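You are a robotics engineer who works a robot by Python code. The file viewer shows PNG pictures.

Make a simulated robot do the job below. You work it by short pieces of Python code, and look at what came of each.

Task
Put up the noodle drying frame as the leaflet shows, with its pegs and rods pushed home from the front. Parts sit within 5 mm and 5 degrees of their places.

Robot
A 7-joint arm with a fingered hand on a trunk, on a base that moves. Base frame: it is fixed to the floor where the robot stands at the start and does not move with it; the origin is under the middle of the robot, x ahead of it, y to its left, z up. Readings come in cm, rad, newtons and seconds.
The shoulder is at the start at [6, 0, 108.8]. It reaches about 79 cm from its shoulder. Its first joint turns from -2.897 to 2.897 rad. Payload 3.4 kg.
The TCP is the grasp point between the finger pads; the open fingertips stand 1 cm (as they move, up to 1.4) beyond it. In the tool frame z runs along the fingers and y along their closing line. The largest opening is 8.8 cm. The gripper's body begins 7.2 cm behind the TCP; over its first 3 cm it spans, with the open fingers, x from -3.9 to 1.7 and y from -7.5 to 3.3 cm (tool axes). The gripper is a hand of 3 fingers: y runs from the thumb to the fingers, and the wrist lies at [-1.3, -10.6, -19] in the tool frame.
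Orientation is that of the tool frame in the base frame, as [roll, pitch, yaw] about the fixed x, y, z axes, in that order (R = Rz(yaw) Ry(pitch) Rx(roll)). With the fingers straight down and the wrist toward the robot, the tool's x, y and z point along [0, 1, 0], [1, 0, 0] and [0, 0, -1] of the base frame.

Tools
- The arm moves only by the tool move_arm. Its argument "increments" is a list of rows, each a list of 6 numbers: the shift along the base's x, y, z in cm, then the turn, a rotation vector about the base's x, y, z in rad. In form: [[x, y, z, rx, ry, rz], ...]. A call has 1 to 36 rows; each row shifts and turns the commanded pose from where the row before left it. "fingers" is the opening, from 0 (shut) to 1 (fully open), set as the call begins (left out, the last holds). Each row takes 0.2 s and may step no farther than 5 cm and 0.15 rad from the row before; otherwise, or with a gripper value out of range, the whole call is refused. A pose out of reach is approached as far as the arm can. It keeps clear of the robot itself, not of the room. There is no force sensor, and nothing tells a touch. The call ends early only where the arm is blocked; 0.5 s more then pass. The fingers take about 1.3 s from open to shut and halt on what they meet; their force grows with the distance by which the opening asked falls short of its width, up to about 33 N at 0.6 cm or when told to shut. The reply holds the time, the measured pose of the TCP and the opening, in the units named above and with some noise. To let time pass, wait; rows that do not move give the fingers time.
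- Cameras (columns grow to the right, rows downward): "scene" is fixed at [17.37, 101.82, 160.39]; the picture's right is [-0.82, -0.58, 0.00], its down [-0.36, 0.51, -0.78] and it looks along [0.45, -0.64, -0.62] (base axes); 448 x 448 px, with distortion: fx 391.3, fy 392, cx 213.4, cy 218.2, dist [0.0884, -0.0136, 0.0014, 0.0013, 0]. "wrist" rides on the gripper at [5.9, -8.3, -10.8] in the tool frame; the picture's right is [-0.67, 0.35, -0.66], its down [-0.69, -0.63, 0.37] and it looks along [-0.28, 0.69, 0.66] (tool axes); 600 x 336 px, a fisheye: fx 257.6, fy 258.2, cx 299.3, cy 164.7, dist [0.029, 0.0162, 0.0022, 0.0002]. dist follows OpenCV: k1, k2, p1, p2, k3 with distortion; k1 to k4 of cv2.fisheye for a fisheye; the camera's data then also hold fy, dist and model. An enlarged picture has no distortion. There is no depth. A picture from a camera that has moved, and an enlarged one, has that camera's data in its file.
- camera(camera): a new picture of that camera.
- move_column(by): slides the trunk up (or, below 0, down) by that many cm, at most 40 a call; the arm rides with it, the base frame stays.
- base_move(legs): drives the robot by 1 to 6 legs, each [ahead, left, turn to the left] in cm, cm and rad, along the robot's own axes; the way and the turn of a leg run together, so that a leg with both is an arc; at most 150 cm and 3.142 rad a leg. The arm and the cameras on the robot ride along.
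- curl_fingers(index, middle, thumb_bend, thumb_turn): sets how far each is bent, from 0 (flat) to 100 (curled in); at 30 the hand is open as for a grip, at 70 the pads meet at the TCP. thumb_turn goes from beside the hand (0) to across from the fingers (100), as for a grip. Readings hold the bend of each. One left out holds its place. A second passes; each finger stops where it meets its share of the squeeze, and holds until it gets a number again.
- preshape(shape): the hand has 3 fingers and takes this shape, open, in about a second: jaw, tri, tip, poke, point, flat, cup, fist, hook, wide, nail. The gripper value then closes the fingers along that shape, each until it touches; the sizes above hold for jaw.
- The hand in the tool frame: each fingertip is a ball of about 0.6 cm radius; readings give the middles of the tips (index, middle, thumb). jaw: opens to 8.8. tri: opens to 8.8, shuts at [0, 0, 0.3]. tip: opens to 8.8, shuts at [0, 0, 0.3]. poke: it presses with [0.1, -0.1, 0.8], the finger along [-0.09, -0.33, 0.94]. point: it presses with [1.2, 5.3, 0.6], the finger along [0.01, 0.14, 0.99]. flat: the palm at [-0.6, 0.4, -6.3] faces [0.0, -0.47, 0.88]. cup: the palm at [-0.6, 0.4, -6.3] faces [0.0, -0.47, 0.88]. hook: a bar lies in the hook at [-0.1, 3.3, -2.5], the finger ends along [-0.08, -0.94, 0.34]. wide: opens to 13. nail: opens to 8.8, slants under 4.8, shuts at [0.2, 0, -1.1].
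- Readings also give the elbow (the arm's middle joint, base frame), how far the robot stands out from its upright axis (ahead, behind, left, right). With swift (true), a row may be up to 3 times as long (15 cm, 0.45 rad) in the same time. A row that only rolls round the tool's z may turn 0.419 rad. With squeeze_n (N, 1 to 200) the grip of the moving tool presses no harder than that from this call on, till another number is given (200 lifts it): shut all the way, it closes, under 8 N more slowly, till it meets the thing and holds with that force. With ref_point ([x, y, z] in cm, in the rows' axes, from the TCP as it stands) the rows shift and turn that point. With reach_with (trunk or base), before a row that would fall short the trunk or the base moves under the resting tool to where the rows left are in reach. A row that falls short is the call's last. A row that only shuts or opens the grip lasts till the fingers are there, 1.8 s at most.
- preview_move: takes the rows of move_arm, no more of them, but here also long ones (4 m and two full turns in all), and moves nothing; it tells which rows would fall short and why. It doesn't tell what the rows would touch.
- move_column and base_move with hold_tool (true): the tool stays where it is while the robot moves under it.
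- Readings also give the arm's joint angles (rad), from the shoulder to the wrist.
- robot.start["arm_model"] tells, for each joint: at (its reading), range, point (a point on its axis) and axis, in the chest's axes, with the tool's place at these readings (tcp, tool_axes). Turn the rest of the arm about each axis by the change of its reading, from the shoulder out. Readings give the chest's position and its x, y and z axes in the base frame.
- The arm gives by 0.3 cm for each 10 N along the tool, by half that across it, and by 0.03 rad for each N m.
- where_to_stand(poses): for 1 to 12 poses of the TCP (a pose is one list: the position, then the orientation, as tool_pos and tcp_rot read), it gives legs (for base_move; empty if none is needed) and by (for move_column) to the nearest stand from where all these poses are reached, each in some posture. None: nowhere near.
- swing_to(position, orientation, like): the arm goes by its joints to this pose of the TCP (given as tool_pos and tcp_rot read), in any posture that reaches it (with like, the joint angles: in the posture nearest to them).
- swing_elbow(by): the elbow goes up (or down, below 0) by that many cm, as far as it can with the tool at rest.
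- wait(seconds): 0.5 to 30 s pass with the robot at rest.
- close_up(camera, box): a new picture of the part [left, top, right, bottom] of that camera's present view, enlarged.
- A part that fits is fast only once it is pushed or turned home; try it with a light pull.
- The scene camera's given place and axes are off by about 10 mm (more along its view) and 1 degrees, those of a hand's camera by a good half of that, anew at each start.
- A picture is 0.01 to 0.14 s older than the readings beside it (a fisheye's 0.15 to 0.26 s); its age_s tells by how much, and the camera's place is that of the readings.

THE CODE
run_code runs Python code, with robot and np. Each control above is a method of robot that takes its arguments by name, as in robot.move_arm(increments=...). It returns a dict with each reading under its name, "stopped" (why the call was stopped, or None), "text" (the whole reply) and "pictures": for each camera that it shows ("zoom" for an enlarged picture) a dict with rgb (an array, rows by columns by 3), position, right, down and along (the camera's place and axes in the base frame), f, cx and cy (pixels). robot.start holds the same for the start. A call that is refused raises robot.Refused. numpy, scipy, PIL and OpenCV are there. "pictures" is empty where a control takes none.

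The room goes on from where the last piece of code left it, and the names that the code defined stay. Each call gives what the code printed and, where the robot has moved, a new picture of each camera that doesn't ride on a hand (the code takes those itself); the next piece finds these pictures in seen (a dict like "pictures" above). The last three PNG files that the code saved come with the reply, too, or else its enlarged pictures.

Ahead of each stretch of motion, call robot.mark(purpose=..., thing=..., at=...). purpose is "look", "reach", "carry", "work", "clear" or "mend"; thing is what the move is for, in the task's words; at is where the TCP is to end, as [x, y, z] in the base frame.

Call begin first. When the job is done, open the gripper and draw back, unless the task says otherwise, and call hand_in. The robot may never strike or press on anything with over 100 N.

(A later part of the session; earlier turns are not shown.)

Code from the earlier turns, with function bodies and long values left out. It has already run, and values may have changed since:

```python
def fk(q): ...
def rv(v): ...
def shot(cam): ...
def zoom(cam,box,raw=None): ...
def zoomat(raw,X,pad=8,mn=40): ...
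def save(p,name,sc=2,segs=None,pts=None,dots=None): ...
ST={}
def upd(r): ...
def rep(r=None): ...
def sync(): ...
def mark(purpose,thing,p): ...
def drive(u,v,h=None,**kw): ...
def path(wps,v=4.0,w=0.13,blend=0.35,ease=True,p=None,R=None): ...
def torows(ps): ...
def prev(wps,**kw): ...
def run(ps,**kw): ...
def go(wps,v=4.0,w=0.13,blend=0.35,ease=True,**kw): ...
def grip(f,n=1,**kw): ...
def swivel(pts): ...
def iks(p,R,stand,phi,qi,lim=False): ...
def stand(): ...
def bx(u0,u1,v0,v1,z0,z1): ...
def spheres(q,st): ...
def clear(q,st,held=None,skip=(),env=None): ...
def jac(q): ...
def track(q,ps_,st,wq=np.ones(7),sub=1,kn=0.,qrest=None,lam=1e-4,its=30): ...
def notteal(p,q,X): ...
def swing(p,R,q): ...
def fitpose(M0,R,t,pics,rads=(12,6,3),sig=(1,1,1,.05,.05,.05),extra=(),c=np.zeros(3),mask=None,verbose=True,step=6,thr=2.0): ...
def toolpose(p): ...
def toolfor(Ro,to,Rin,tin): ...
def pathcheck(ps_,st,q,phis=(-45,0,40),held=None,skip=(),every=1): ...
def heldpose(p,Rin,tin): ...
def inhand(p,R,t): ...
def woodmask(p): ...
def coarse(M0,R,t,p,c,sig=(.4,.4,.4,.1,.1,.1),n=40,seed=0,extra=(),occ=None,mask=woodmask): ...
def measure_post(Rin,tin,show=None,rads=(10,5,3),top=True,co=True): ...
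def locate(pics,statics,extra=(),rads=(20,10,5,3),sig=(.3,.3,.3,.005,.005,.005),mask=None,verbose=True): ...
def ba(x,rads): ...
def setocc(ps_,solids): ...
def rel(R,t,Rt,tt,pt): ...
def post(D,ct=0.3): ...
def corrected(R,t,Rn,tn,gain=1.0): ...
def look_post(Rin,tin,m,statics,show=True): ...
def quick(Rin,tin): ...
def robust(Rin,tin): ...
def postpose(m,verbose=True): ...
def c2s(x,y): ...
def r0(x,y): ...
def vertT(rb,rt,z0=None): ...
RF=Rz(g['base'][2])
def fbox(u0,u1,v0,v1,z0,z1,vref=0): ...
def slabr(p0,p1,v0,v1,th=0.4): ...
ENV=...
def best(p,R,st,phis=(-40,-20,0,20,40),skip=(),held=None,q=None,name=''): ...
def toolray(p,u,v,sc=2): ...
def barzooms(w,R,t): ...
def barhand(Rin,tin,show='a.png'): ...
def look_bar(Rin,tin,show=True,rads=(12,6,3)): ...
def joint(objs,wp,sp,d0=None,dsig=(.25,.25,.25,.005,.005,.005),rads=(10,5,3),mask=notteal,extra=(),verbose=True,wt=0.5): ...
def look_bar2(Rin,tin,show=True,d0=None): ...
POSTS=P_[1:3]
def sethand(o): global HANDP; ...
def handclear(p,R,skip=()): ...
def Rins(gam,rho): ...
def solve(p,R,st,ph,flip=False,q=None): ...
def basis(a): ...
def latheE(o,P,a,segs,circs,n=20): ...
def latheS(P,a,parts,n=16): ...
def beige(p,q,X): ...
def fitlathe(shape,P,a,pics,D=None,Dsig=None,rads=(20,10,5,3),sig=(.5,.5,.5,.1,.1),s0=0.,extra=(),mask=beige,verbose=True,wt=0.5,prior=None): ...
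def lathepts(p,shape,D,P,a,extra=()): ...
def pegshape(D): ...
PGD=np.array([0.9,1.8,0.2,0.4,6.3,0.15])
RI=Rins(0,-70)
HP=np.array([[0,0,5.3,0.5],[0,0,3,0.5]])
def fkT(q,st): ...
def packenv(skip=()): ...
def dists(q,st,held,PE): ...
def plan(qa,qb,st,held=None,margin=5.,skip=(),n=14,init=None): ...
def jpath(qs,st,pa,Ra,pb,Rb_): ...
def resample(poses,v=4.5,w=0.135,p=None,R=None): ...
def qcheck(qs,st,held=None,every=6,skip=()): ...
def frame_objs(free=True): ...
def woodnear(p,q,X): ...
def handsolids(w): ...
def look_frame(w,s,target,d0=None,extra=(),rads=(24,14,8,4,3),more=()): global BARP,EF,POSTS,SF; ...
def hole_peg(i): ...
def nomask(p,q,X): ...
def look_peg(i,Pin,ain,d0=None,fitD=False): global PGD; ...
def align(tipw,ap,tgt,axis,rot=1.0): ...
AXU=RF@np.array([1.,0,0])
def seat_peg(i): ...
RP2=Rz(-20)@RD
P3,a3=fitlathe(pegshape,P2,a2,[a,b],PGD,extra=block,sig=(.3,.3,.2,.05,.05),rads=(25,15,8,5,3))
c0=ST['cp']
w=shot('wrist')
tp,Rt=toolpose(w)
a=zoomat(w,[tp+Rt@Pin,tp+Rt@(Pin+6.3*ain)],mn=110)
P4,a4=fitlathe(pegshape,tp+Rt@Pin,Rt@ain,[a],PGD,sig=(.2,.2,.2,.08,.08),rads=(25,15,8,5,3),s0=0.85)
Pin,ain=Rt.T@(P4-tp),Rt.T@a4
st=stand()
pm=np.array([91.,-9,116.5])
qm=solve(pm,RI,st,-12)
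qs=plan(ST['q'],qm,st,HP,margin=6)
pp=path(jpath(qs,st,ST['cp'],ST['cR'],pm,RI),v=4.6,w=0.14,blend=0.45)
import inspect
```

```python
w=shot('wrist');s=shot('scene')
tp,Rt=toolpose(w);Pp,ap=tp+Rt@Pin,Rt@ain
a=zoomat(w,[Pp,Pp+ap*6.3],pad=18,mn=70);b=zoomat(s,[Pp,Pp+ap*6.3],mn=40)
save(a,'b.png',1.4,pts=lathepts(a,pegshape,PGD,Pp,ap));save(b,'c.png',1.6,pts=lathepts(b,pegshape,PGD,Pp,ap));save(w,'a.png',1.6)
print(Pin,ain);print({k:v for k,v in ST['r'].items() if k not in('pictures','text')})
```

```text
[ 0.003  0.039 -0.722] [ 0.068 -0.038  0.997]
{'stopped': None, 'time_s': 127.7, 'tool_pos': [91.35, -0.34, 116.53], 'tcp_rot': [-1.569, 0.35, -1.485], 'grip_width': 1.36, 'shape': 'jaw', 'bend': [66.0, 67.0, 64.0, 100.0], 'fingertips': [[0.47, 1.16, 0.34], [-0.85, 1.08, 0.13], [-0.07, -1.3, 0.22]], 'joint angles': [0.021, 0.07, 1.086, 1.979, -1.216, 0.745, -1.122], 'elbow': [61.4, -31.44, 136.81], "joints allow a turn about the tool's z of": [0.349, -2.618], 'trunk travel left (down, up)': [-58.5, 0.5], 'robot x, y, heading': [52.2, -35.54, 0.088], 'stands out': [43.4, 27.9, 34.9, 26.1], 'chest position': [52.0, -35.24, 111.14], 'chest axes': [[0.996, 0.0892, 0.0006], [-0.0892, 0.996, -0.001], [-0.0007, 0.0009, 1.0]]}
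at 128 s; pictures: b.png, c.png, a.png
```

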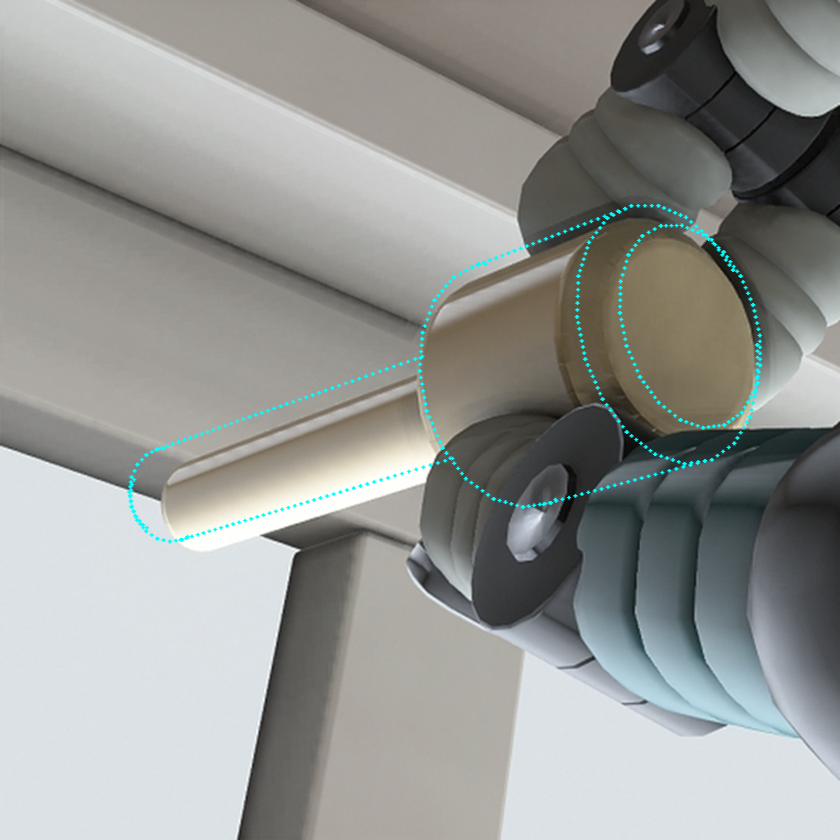

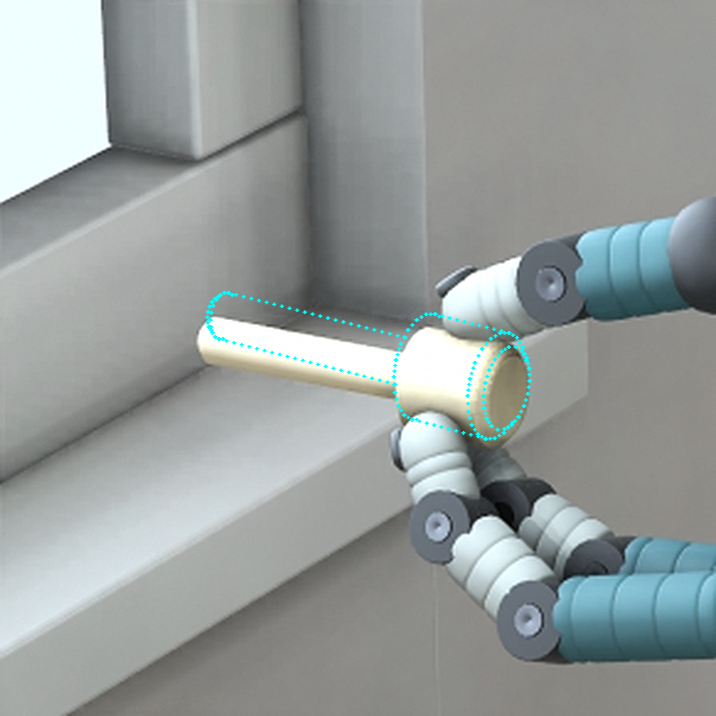

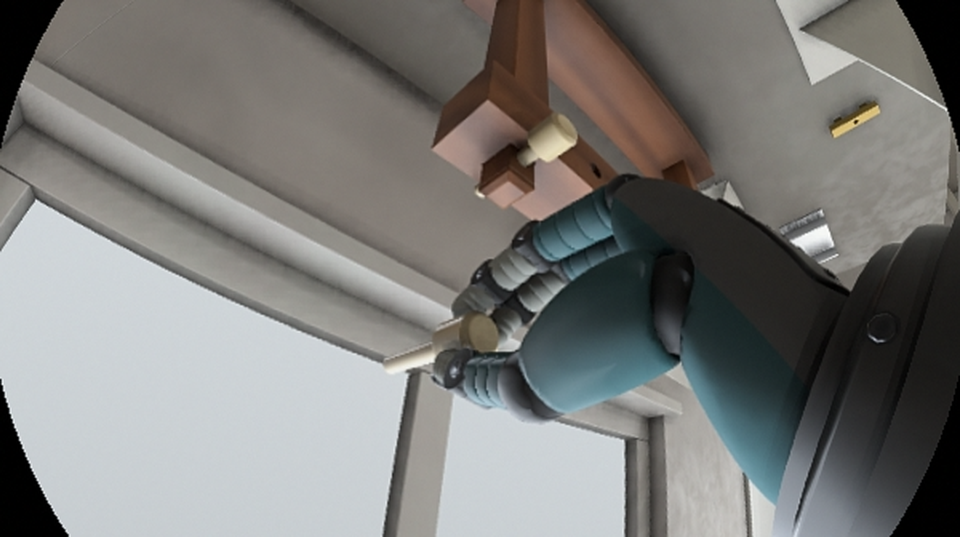

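```python
Pp,ap=fitlathe(pegshape,Pp,ap,[a,b],PGD,sig=(.2,.2,.2,.08,.08),s0=0.9,mask=None,rads=(20,14,8,4,3))
Pin,ain=Rt.T@(Pp-tp),Rt.T@ap;print(Pin,ain)
mark('carry','peg',(76,9.4,116.5))
r=upd(robot.base_move(legs=[[-13.5,0,0],[-1.5,18.4,0]]));sync();rep()
print(r['text'])
```

```text
lathe n [365, 140] med 0.56 shift [0.04 0.01 0.09] tilt 4.2 sd [0.01 0.01 0.01]
[ 0.016 -0.081 -0.681] [0.011 0.007 1.   ]
t=130.0 stop=None tcp=[ 75.62  10.26 116.36] w=1.36 q=[ 0.03  0.06  1.09  1.98 -1.21  0.74 -1.12] elbow=[ 43. -18. 137.] base=[ 33.461 -21.416  -0.002] chestz=111.1 err=[0. 0. 0.] rot=[0. 0. 0.]
time_s: 130.0
tool_pos: [74.29, 17.46, 116.36]
tcp_rot: [-1.57, 0.35, -1.482]
grip_width: 1.36
shape: jaw
bend: [66.0, 67.0, 64.0, 100.0]
fingertips: [[0.47, 1.16, 0.34], [-0.85, 1.08, 0.13], [-0.07, -1.3, 0.22]]
joint angles: [0.026, 0.061, 1.086, 1.983, -1.208, 0.737, -1.124]
elbow: [44.28, -14.27, 137.24]
trunk travel left (down, up): [-58.5, 0.5]
robot x, y, heading: [35.36, -18.11, 0.094]
stands out: [43.4, 27.4, 35.2, 26.6]
chest position: [35.17, -17.61, 111.14]
chest axes: [[0.9954, 0.0955, 0.001], [-0.0955, 0.9954, -0.0043], [-0.0014, 0.0042, 1.0]]
at 130 s; pictures: scene
```

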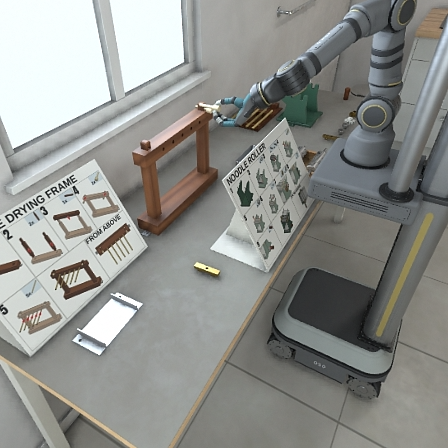

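```python
c=np.cross(RI@ain,AXU);Rp=rv(c/np.linalg.norm(c)*np.arcsin(np.linalg.norm(c)))@RI
pre=hole_peg(0)+RF@[-2.2,0,0.2]-Rp@(Pin+ain*PGD[4]);print(pre,ENV.keys())
wps=[(pre+RF@[-3,-1,2],Rp),(pre,Rp)]
pp=path(wps)+[(pre,Rp)]*2
print(robot.preview_move(increments=torows(pp))['text'])
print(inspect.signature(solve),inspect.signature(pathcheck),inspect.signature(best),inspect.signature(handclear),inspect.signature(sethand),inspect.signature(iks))
for phi in(-60,-30,0,30):
    try:
        q=solve(pre,Rp,stand(),phi);print(phi,q)
    except Exception as e: print(e)
print(np.degrees(swivel(fk(ST['q'])[2])))
```

```text
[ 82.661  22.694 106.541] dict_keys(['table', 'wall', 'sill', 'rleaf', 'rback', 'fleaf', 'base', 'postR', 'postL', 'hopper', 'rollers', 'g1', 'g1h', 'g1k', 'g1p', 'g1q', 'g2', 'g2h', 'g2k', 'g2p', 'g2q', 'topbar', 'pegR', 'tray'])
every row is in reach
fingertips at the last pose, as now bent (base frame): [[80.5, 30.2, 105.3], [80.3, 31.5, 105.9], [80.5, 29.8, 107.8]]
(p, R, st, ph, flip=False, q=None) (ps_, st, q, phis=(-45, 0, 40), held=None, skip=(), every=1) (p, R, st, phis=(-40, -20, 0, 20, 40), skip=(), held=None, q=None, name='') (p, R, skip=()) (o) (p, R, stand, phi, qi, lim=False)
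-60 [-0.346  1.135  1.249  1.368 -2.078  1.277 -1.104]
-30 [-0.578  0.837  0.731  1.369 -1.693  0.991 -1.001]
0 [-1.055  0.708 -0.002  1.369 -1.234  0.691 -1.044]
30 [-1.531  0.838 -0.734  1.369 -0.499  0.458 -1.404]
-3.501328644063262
at 130 s; pictures: scene
```

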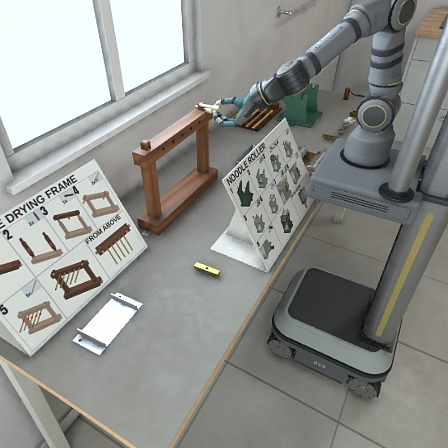

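```python
pathcheck(pp,stand(),ST['q'],phis=(-45,-20,0))
```

```text
0 [ 76.  12. 115.]  |-45 q567 [-1.8  1.3 -1. ] (7.7, 'rleaf', 'hand') |-20 q567 [-1.5  1.  -1. ] (7.7, 'rleaf', 'hand') |0 q567 [-1.2  0.7 -1.1] (7.7, 'rleaf', 'hand')
1 [ 77.  15. 113.]  |-45 q567 [-1.8  1.3 -1. ] (6.2, 'rleaf', 'hand') |-20 q567 [-1.5  1.  -1. ] (6.2, 'rleaf', 'hand') |0 q567 [-1.2  0.7 -1. ] (6.2, 'rleaf', 'hand')
2 [ 78.  18. 111.]  |-45 q567 [-1.8  1.2 -1. ] (5.0, 'rleaf', 'hand') |-20 q567 [-1.5  0.9 -1. ] (5.0, 'rleaf', 'hand') |0 q567 [-1.2  0.7 -1. ] (5.0, 'rleaf', 'hand')
3 [ 79.  21. 109.]  |-45 q567 [-1.9  1.2 -1. ] (4.4, 'rleaf', 'hand') |-20 q567 [-1.5  0.9 -1. ] (4.4, 'rleaf', 'hand') |0 q567 [-1.2  0.7 -1. ] (4.4, 'rleaf', 'hand')
4 [ 82.  22. 107.]  |-45 q567 [-1.9  1.2 -1. ] (4.6, 'rleaf', 'hand') |-20 q567 [-1.6  0.9 -1. ] (4.6, 'rleaf', 'hand') |0 q567 [-1.2  0.7 -1. ] (4.6, 'rleaf', 'hand')
5 [ 83.  23. 107.]  |-45 q567 [-1.9  1.1 -1. ] (4.4, 'rleaf', 'hand') |-20 q567 [-1.6  0.9 -1. ] (4.4, 'rleaf', 'hand') |0 q567 [-1.2  0.7 -1. ] (4.4, 'rleaf', 'hand')
6 [ 83.  23. 107.]  |-45 q567 [-1.9  1.1 -1. ] (4.4, 'rleaf', 'hand') |-20 q567 [-1.6  0.9 -1. ] (4.4, 'rleaf', 'hand') |0 q567 [-1.2  0.7 -1. ] (4.4, 'rleaf', 'hand')
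7 [ 83.  23. 107.]  |-45 q567 [-1.9  1.1 -1. ] (4.4, 'rleaf', 'hand') |-20 q567 [-1.6  0.9 -1. ] (4.4, 'rleaf', 'hand') |0 q567 [-1.2  0.7 -1. ] (4.4, 'rleaf', 'hand')
at 130 s; pictures: none, as the robot has not moved
```

```python
mark('carry','peg',pre)
run(pp)
Pp,ap,Pin,ain,d,h=look_peg(0,Pin,ain);print(Pin,ain)
```

```text
t=132.4 stop=None tcp=[ 82.58  22.58 106.77] w=1.35 q=[-0.52  0.85  0.81  1.4  -1.73  1.02 -1.  ] elbow=[ 56.  -9. 127.] base=[ 33.474 -21.387  -0.002] chestz=111.2 err=[-0.08 -0.12  0.23] rot=[0.11 0.17 0.07]
joint n [378, 452, 570, 341, 339, 372] med 0.18 d [-0.29  0.13 -0.2 ] [-0.05 -0.21 -0.15]
  bar [-0.04 -0.   20.  ] [ 0.03 -0.13  0.16]
lathe n [302, 177] med 0.29 shift [-0.04 -0.05 -0.  ] tilt 1.7 sd [0.01 0.01 0.01]
  tip rel hole [-2.62  0.15  0.24] head top [-8.99  0.05  0.17] axis yaw 0.9 pitch 0.6
[ 0.089 -0.09  -0.721] [-0.018  0.004  1.   ]
at 132 s; pictures: scene, b.png, c.png
```

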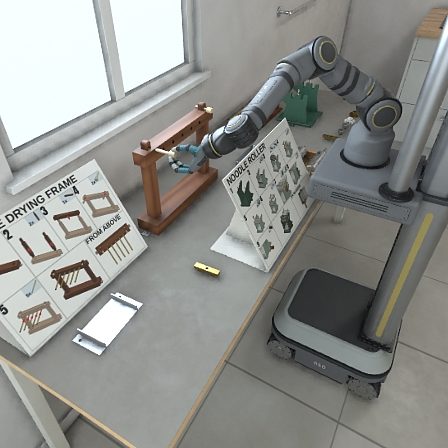

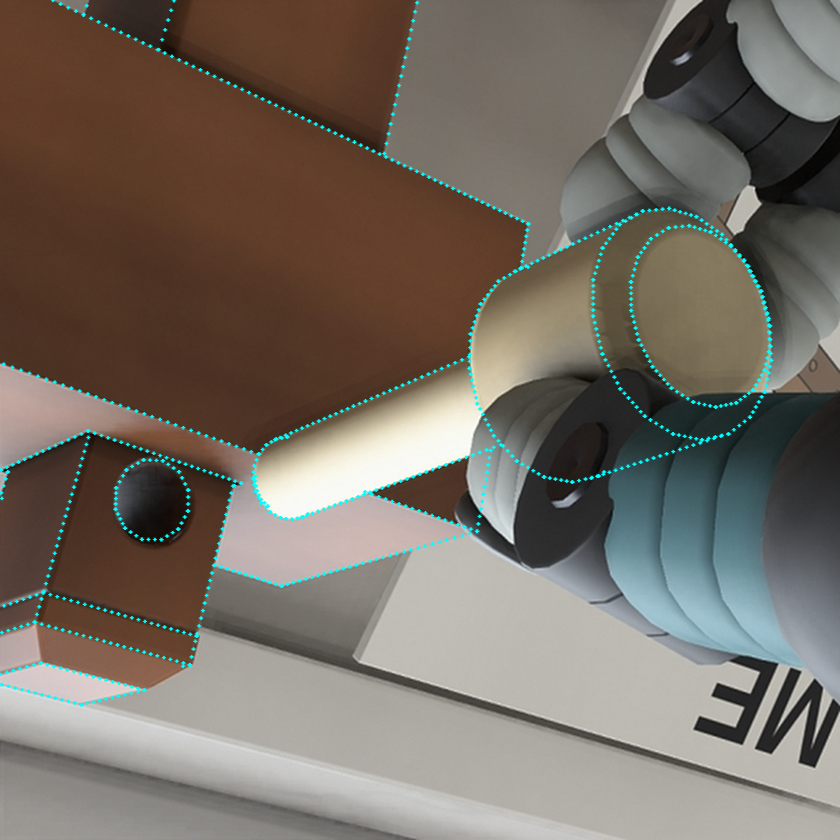

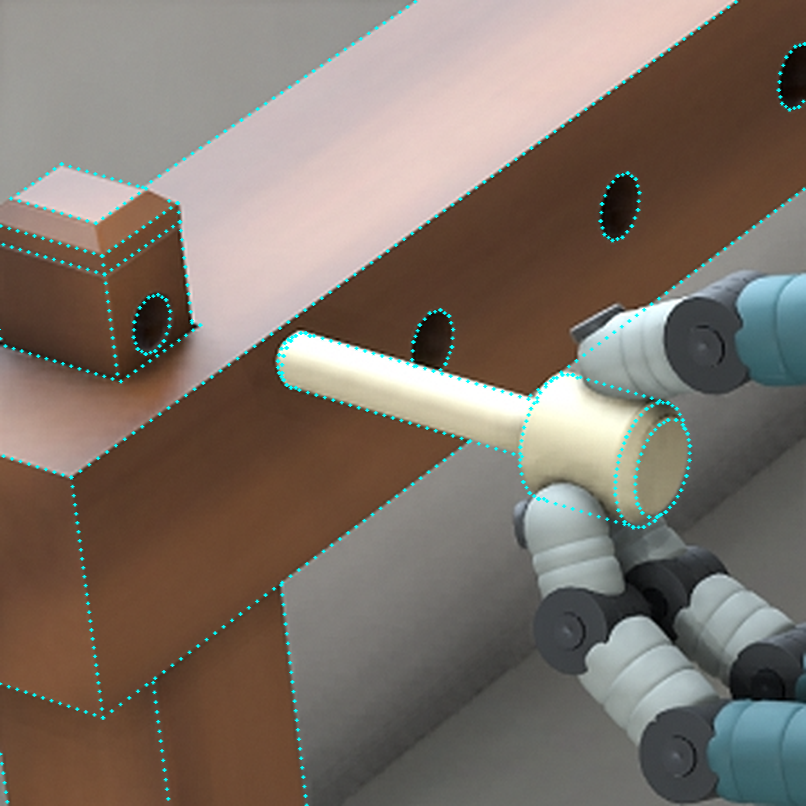

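```python
tipw=Pp+ap*PGD[4];Rh=POSTS[0][0]
p1,R1=align(tipw,ap,h+Rh@[-0.3,0,0.04],Rh[:,0],rot=0.7)
mark('work','peg',p1+AXU*3.8)
run(path([(p1,R1)],v=1.2)+[(p1,R1)]*2)
Pp,ap,Pin,ain,d,h=look_peg(0,Pin,ain,d0=d);print(Pin,ain)
```

```text
t=133.6 stop=None tcp=[ 85.03  22.45 106.52] w=1.36 q=[-0.51  0.89  0.79  1.31 -1.72  0.99 -1.06] elbow=[ 57.  -8. 126.] base=[ 33.474 -21.387  -0.002] chestz=111.2 err=[ 0.05 -0.13  0.13] rot=[ 0.05 -0.21  0.11]
joint n [311, 264, 553, 320, 326, 347] med 0.23 d [-0.33  0.19 -0.2 ] [-0.05 -0.13 -0.02]
  bar [-0.04  0.01 20.  ] [ 0.06 -0.19  0.18]
lathe n [338, 206] med 0.31 shift [ 0.07  0.07 -0.01] tilt 0.3 sd [0.01 0.01 0.01]
  tip rel hole [-0.14 -0.13  0.11] head top [-6.52 -0.19  0.07] axis yaw 0.6 pitch 0.3
[ 0.027 -0.063 -0.653] [-0.021  0.009  1.   ]
at 134 s; pictures: scene, b.png, c.png
```

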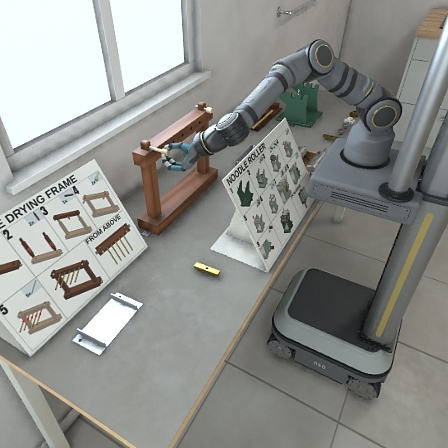

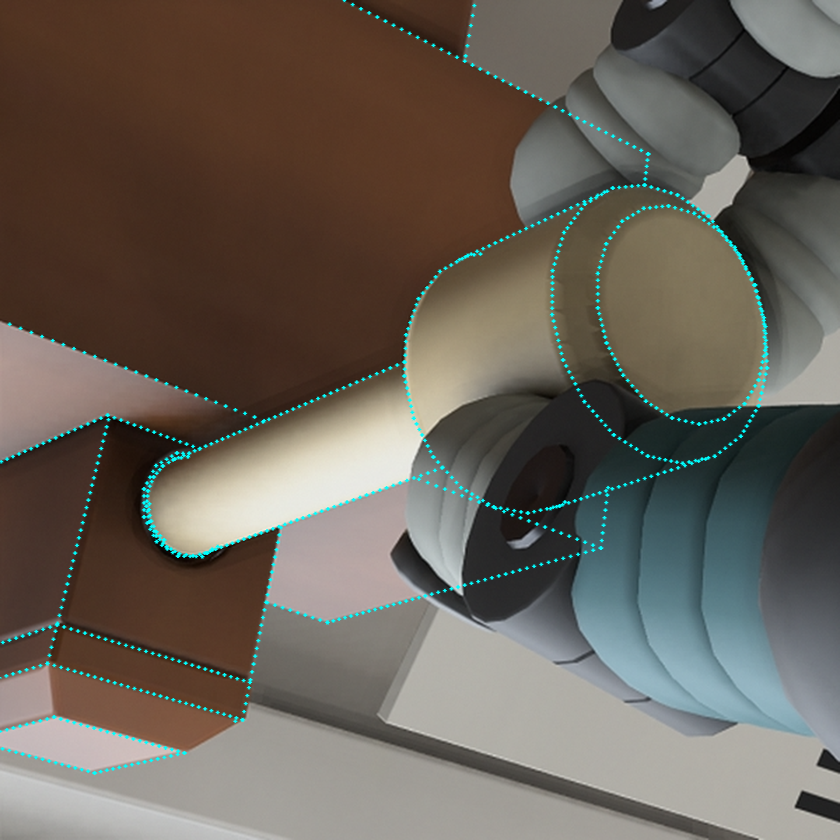

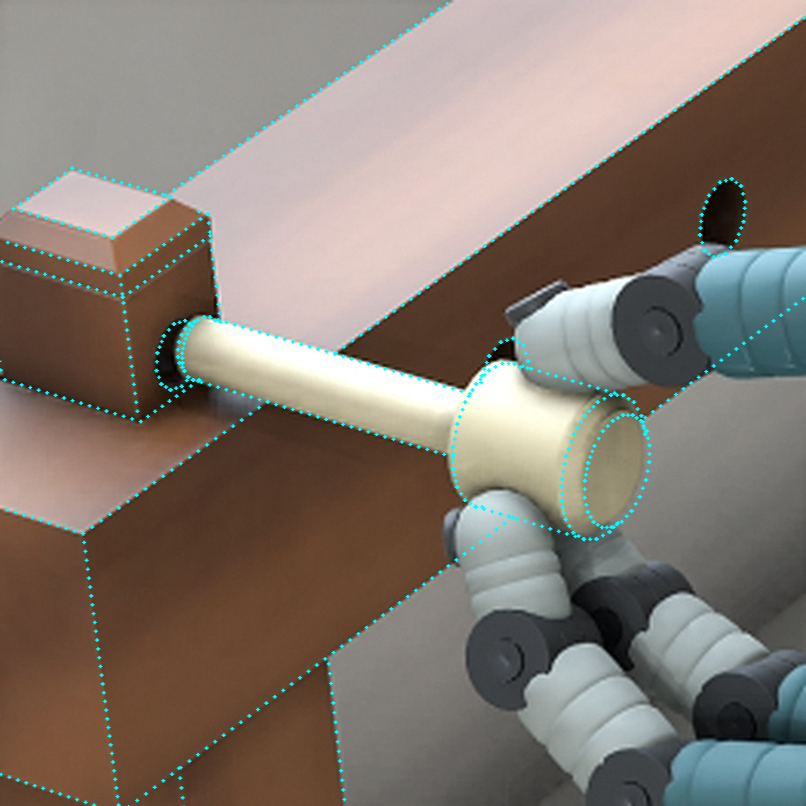

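```python
Rh=POSTS[0][0];p0=ST['cp']+Rh@[0,0.14,-0.07];R1=ST['cR'];p1=p0+Rh[:,0]*1.4
run([(p0,R1),(p0+Rh[:,0]*0.4,R1),(p0+Rh[:,0]*0.9,R1),(p1,R1),(p1,R1),(p1,R1)])
Pp,ap,Pin,ain,d,h=look_peg(0,Pin,ain,d0=d);print(Pin,ain)
```

```text
t=134.9 stop=None tcp=[ 86.6   22.66 106.33] w=1.36 q=[-0.51  0.94  0.81  1.24 -1.74  0.98 -1.1 ] elbow=[ 58.  -8. 125.] base=[ 33.474 -21.387  -0.002] chestz=111.2 err=[ 0.22 -0.05  0.01] rot=[ 0.05 -0.21  0.11]
joint n [337, 266, 538, 314, 329, 332] med 0.23 d [-0.56  0.01 -0.24] [-0.11 -0.13 -0.07]
  bar [-0.05  0.02 20.01] [ 0.06 -0.19  0.18]
lathe n [287, 142] med 0.30 shift [-0.01 -0.    0.01] tilt 0.7 sd [0.01 0.01 0.01]
  tip rel hole [ 1.26  0.05 -0.01] head top [-5.12  0.03 -0.11] axis yaw 0.2 pitch 0.9
[ 0.028 -0.058 -0.663] [-0.02  -0.004  1.   ]
at 135 s; pictures: scene, b.png, c.png
```

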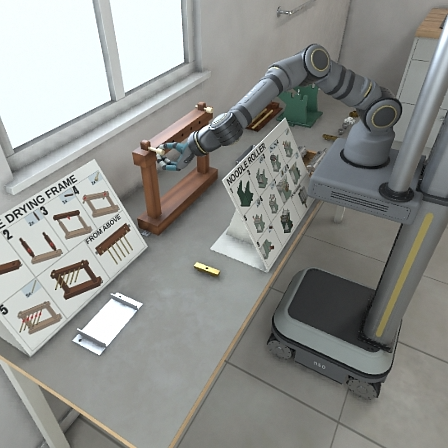

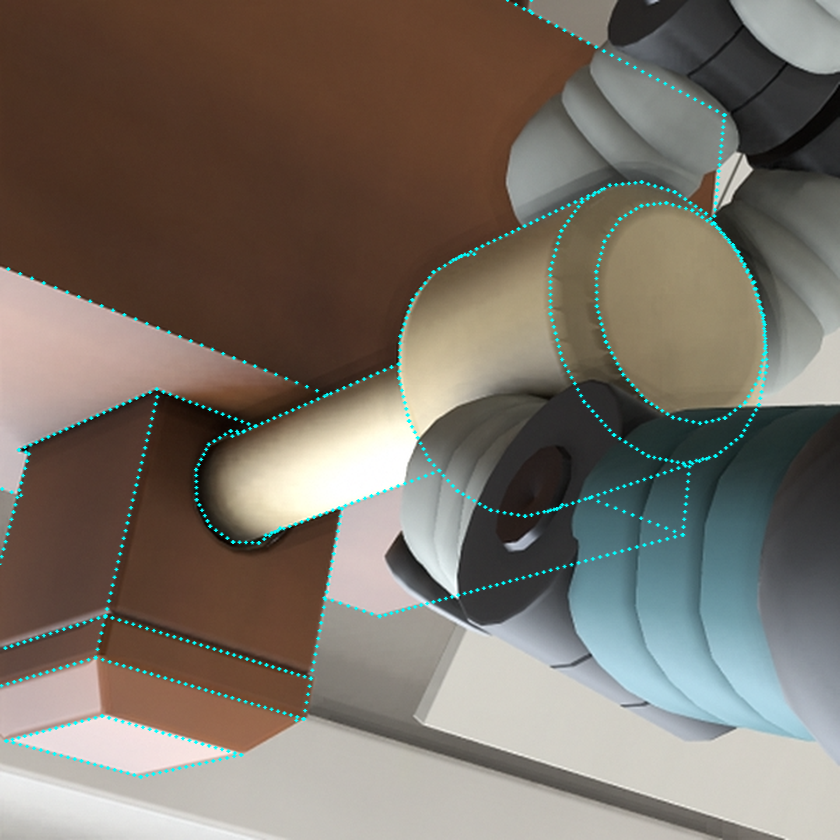

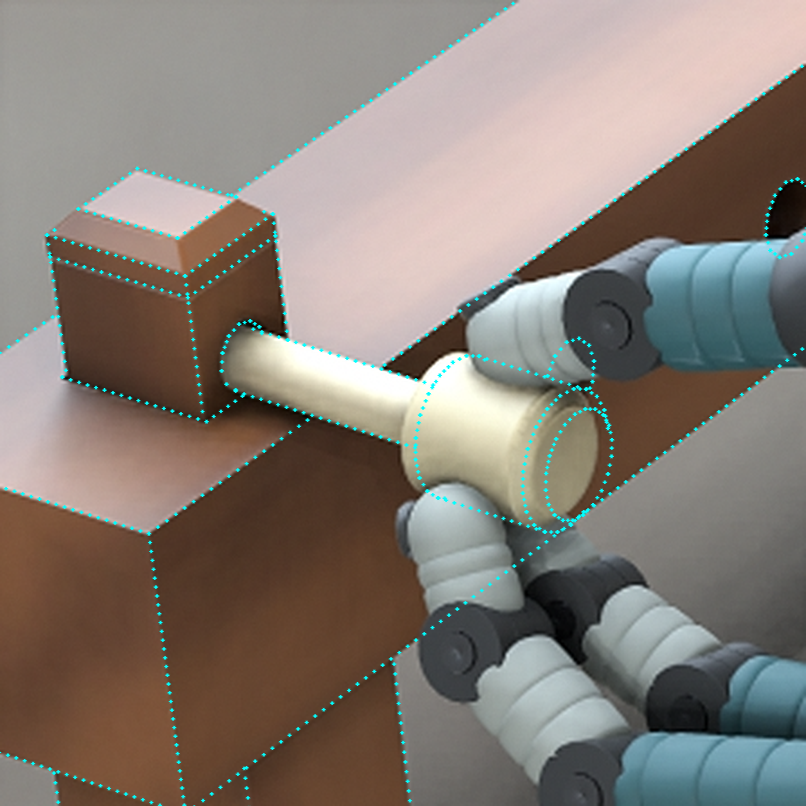

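```python
Rh=POSTS[0][0];p0=ST['cp']+Rh@[0,0,0.08];R1=ST['cR'];ax=Rh[:,0]
run([(p0+ax*t,R1) for t in(0.6,1.3,1.9,2.25,2.45,2.45,2.45)])
Pp,ap,Pin,ain,d,h=look_peg(0,Pin,ain,d0=d);print(Pin,ain)
s=shot('scene');b=zoomat(s,[h,h-AXU*3],mn=32);save(b,'a.png',1.8)
```

```text
t=136.4 stop=None tcp=[ 89.01  22.42 106.57] w=1.36 q=[-0.51  0.99  0.8   1.13 -1.72  0.95 -1.18] elbow=[ 58.  -8. 123.] base=[ 33.464 -21.386  -0.002] chestz=111.2 err=[ 0.18 -0.28  0.16] rot=[ 0.05 -0.21  0.11]
joint n [330, 192, 501, 296, 316, 233] med 0.28 d [-0.27  0.05 -0.16] [-0.16 -0.15  0.06]
  bar [ 0.27  0.03 20.02] [ 0.08  0.46 -0.07]
lathe n [241, 147] med 0.45 shift [ 0.05  0.05 -0.04] tilt 1.8 sd [0.01 0.01 0.01]
  tip rel hole [ 3.42 -0.01  0.05] head top [-2.95  0.02  0.02] axis yaw -0.3 pitch 0.3
[-0.028 -0.027 -0.611] [-0.    0.02  1.  ]
at 136 s; pictures: scene, b.png, c.png, a.png
```

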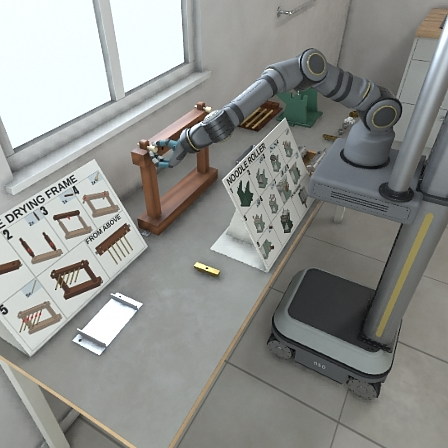

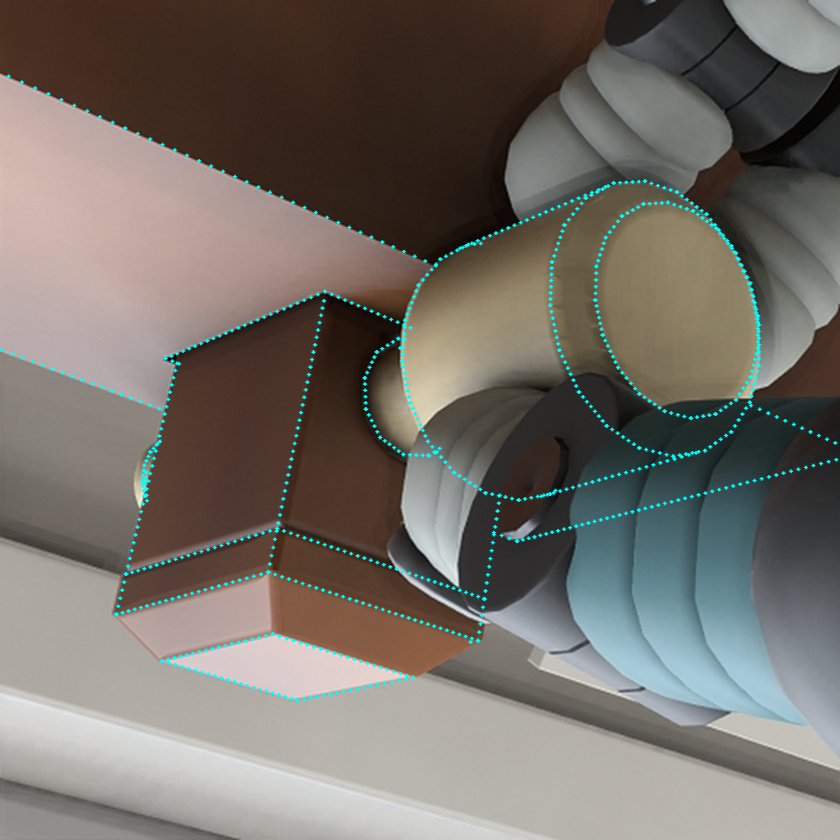

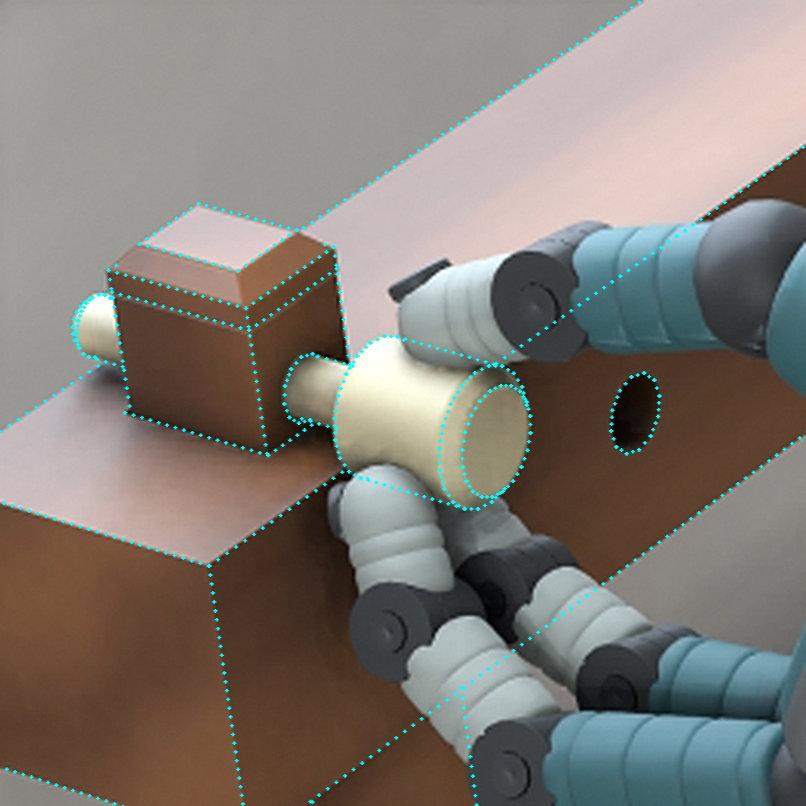

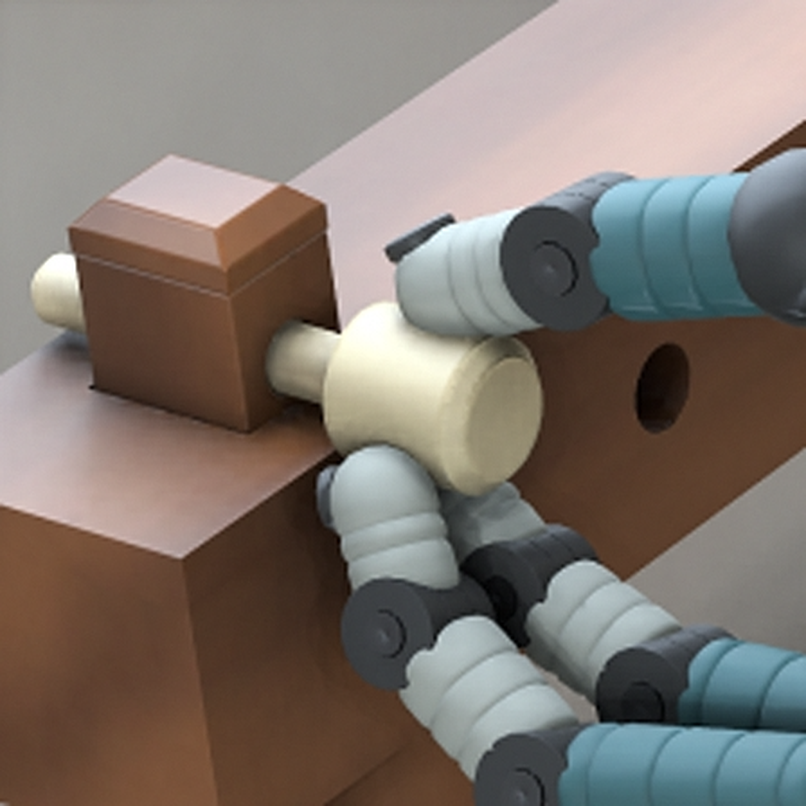

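```python
R1=ST['cR'];p0=ST['cp']-ax*0.12
pe=p0-ax*5+[0,-1,2]
mark('clear','peg',pe)
run([(p0,R1)])
grip(0.42)
run(path([(p0-ax*3.2,R1),(pe,R1)],v=2.5))
Pl,al_=seat_peg(0)
s=shot('scene');d,wp,sp=look_frame(shot('wrist'),s,hole_peg(0),d0=d)
Pl,al_=seat_peg(0)
b=zoom('scene',[215,85,295,145]);save(b,'a.png',1.8)
```

```text
t=137.0 stop=None tcp=[ 88.95  22.53 106.64] w=1.36 q=[-0.51  0.99  0.8   1.13 -1.72  0.95 -1.18] elbow=[ 59.  -8. 124.] base=[ 33.474 -21.387  -0.002] chestz=111.2 err=[ 0.24 -0.17  0.23] rot=[ 0.05 -0.21  0.11]
t=138.9 stop=None tcp=[ 88.91  22.49 106.66] w=3.80 q=[-0.51  0.98  0.8   1.14 -1.72  0.95 -1.18] elbow=[ 58.  -8. 123.] base=[ 33.474 -21.387  -0.002] chestz=111.2 err=[ 0.19 -0.21  0.25] rot=[ 0.05 -0.21  0.22]
t=140.2 stop=None tcp=[ 83.71  21.67 108.5 ] w=3.70 q=[-0.48  0.82  0.82  1.38 -1.69  1.01 -1.06] elbow=[ 56. -10. 127.] base=[ 33.474 -21.387  -0.002] chestz=111.2 err=[ 0.   -0.06  0.1 ] rot=[ 0.05 -0.26  0.15]
lathe n [161] med 0.18 shift [-0.42  0.01 -0.05] tilt 1.7 sd [0.03 0.02 0.03]
head top rel bar face [-2.19 15.    4.27]
joint n [357, 451, 557, 313, 334, 325] med 0.21 d [-0.27  0.22 -0.4 ] [-0.08 -0.32  0.15]
  bar [-0.04  0.03 20.01] [ 0.06 -0.04  0.02]
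lathe n [164] med 0.17 shift [-0.    0.   -0.04] tilt 1.8 sd [0.03 0.02 0.02]
head top rel bar face [-1.82 15.    4.31]
at 140 s; pictures: scene, c.png, a.png
```

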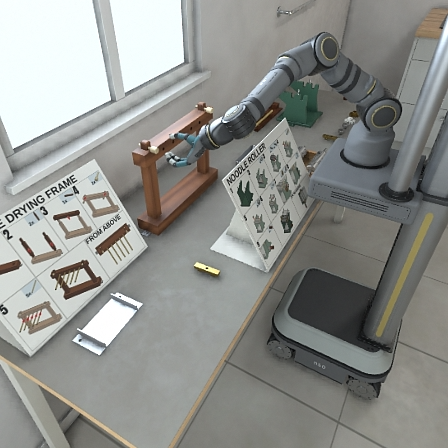

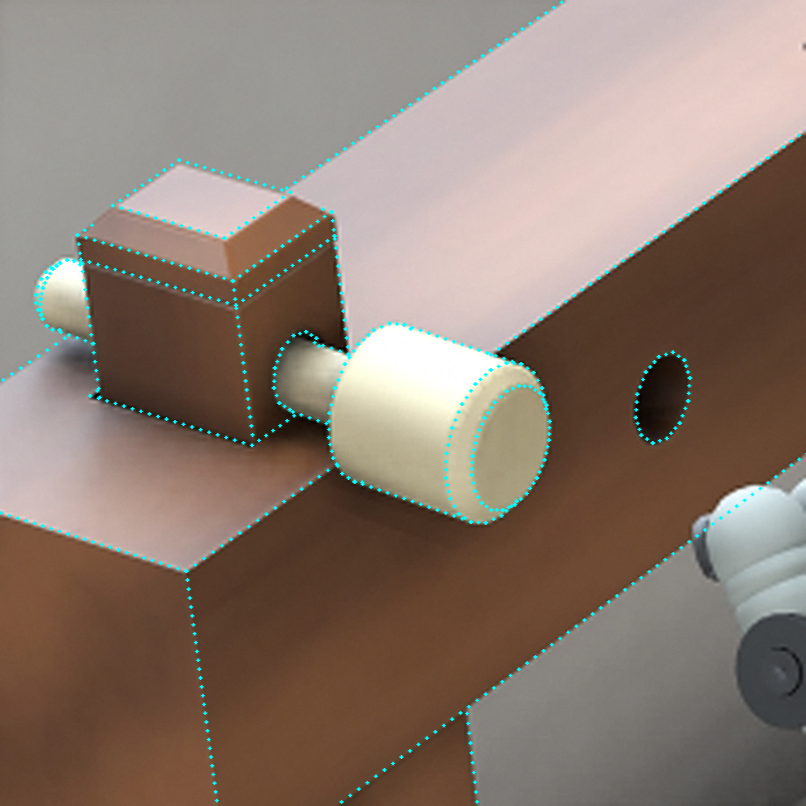

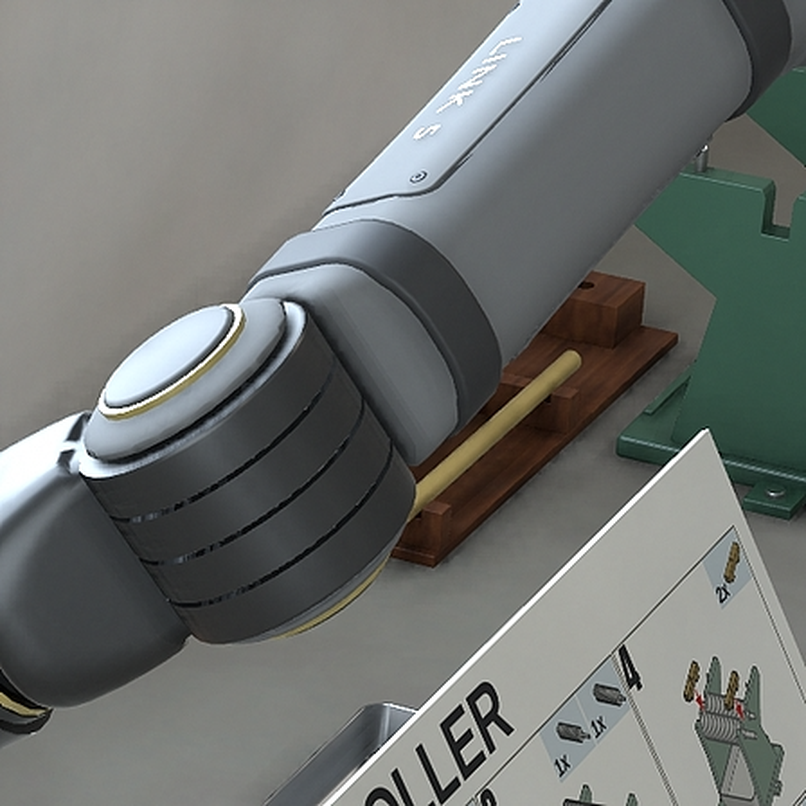

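```python
b=zoom('scene',[0,230,110,350]);save(b,'a.png',2)
b=zoom('scene',[80,205,150,275]);save(b,'b.png',2)
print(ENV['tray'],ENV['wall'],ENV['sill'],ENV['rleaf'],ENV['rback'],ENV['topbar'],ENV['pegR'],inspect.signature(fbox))
```

```text
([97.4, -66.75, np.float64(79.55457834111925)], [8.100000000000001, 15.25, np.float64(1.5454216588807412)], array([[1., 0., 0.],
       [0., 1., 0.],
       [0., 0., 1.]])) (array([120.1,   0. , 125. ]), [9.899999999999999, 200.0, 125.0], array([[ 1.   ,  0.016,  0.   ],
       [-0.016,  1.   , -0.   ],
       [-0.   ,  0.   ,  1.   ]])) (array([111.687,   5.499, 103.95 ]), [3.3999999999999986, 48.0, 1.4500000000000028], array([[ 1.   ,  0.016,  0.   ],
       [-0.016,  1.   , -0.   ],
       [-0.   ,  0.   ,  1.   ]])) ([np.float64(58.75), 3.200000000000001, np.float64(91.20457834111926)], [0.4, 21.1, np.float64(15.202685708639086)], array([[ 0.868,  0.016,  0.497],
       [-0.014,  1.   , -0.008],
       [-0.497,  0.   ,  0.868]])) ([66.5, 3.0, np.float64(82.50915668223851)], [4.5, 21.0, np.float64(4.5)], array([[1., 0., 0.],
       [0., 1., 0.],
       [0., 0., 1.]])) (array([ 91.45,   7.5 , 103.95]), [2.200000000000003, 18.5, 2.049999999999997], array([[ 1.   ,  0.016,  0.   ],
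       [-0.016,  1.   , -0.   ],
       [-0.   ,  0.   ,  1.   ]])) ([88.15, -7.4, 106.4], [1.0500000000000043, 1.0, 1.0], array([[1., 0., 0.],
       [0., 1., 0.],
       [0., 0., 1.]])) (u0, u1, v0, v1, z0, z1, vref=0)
at 140 s; pictures: a.png, b.png
```

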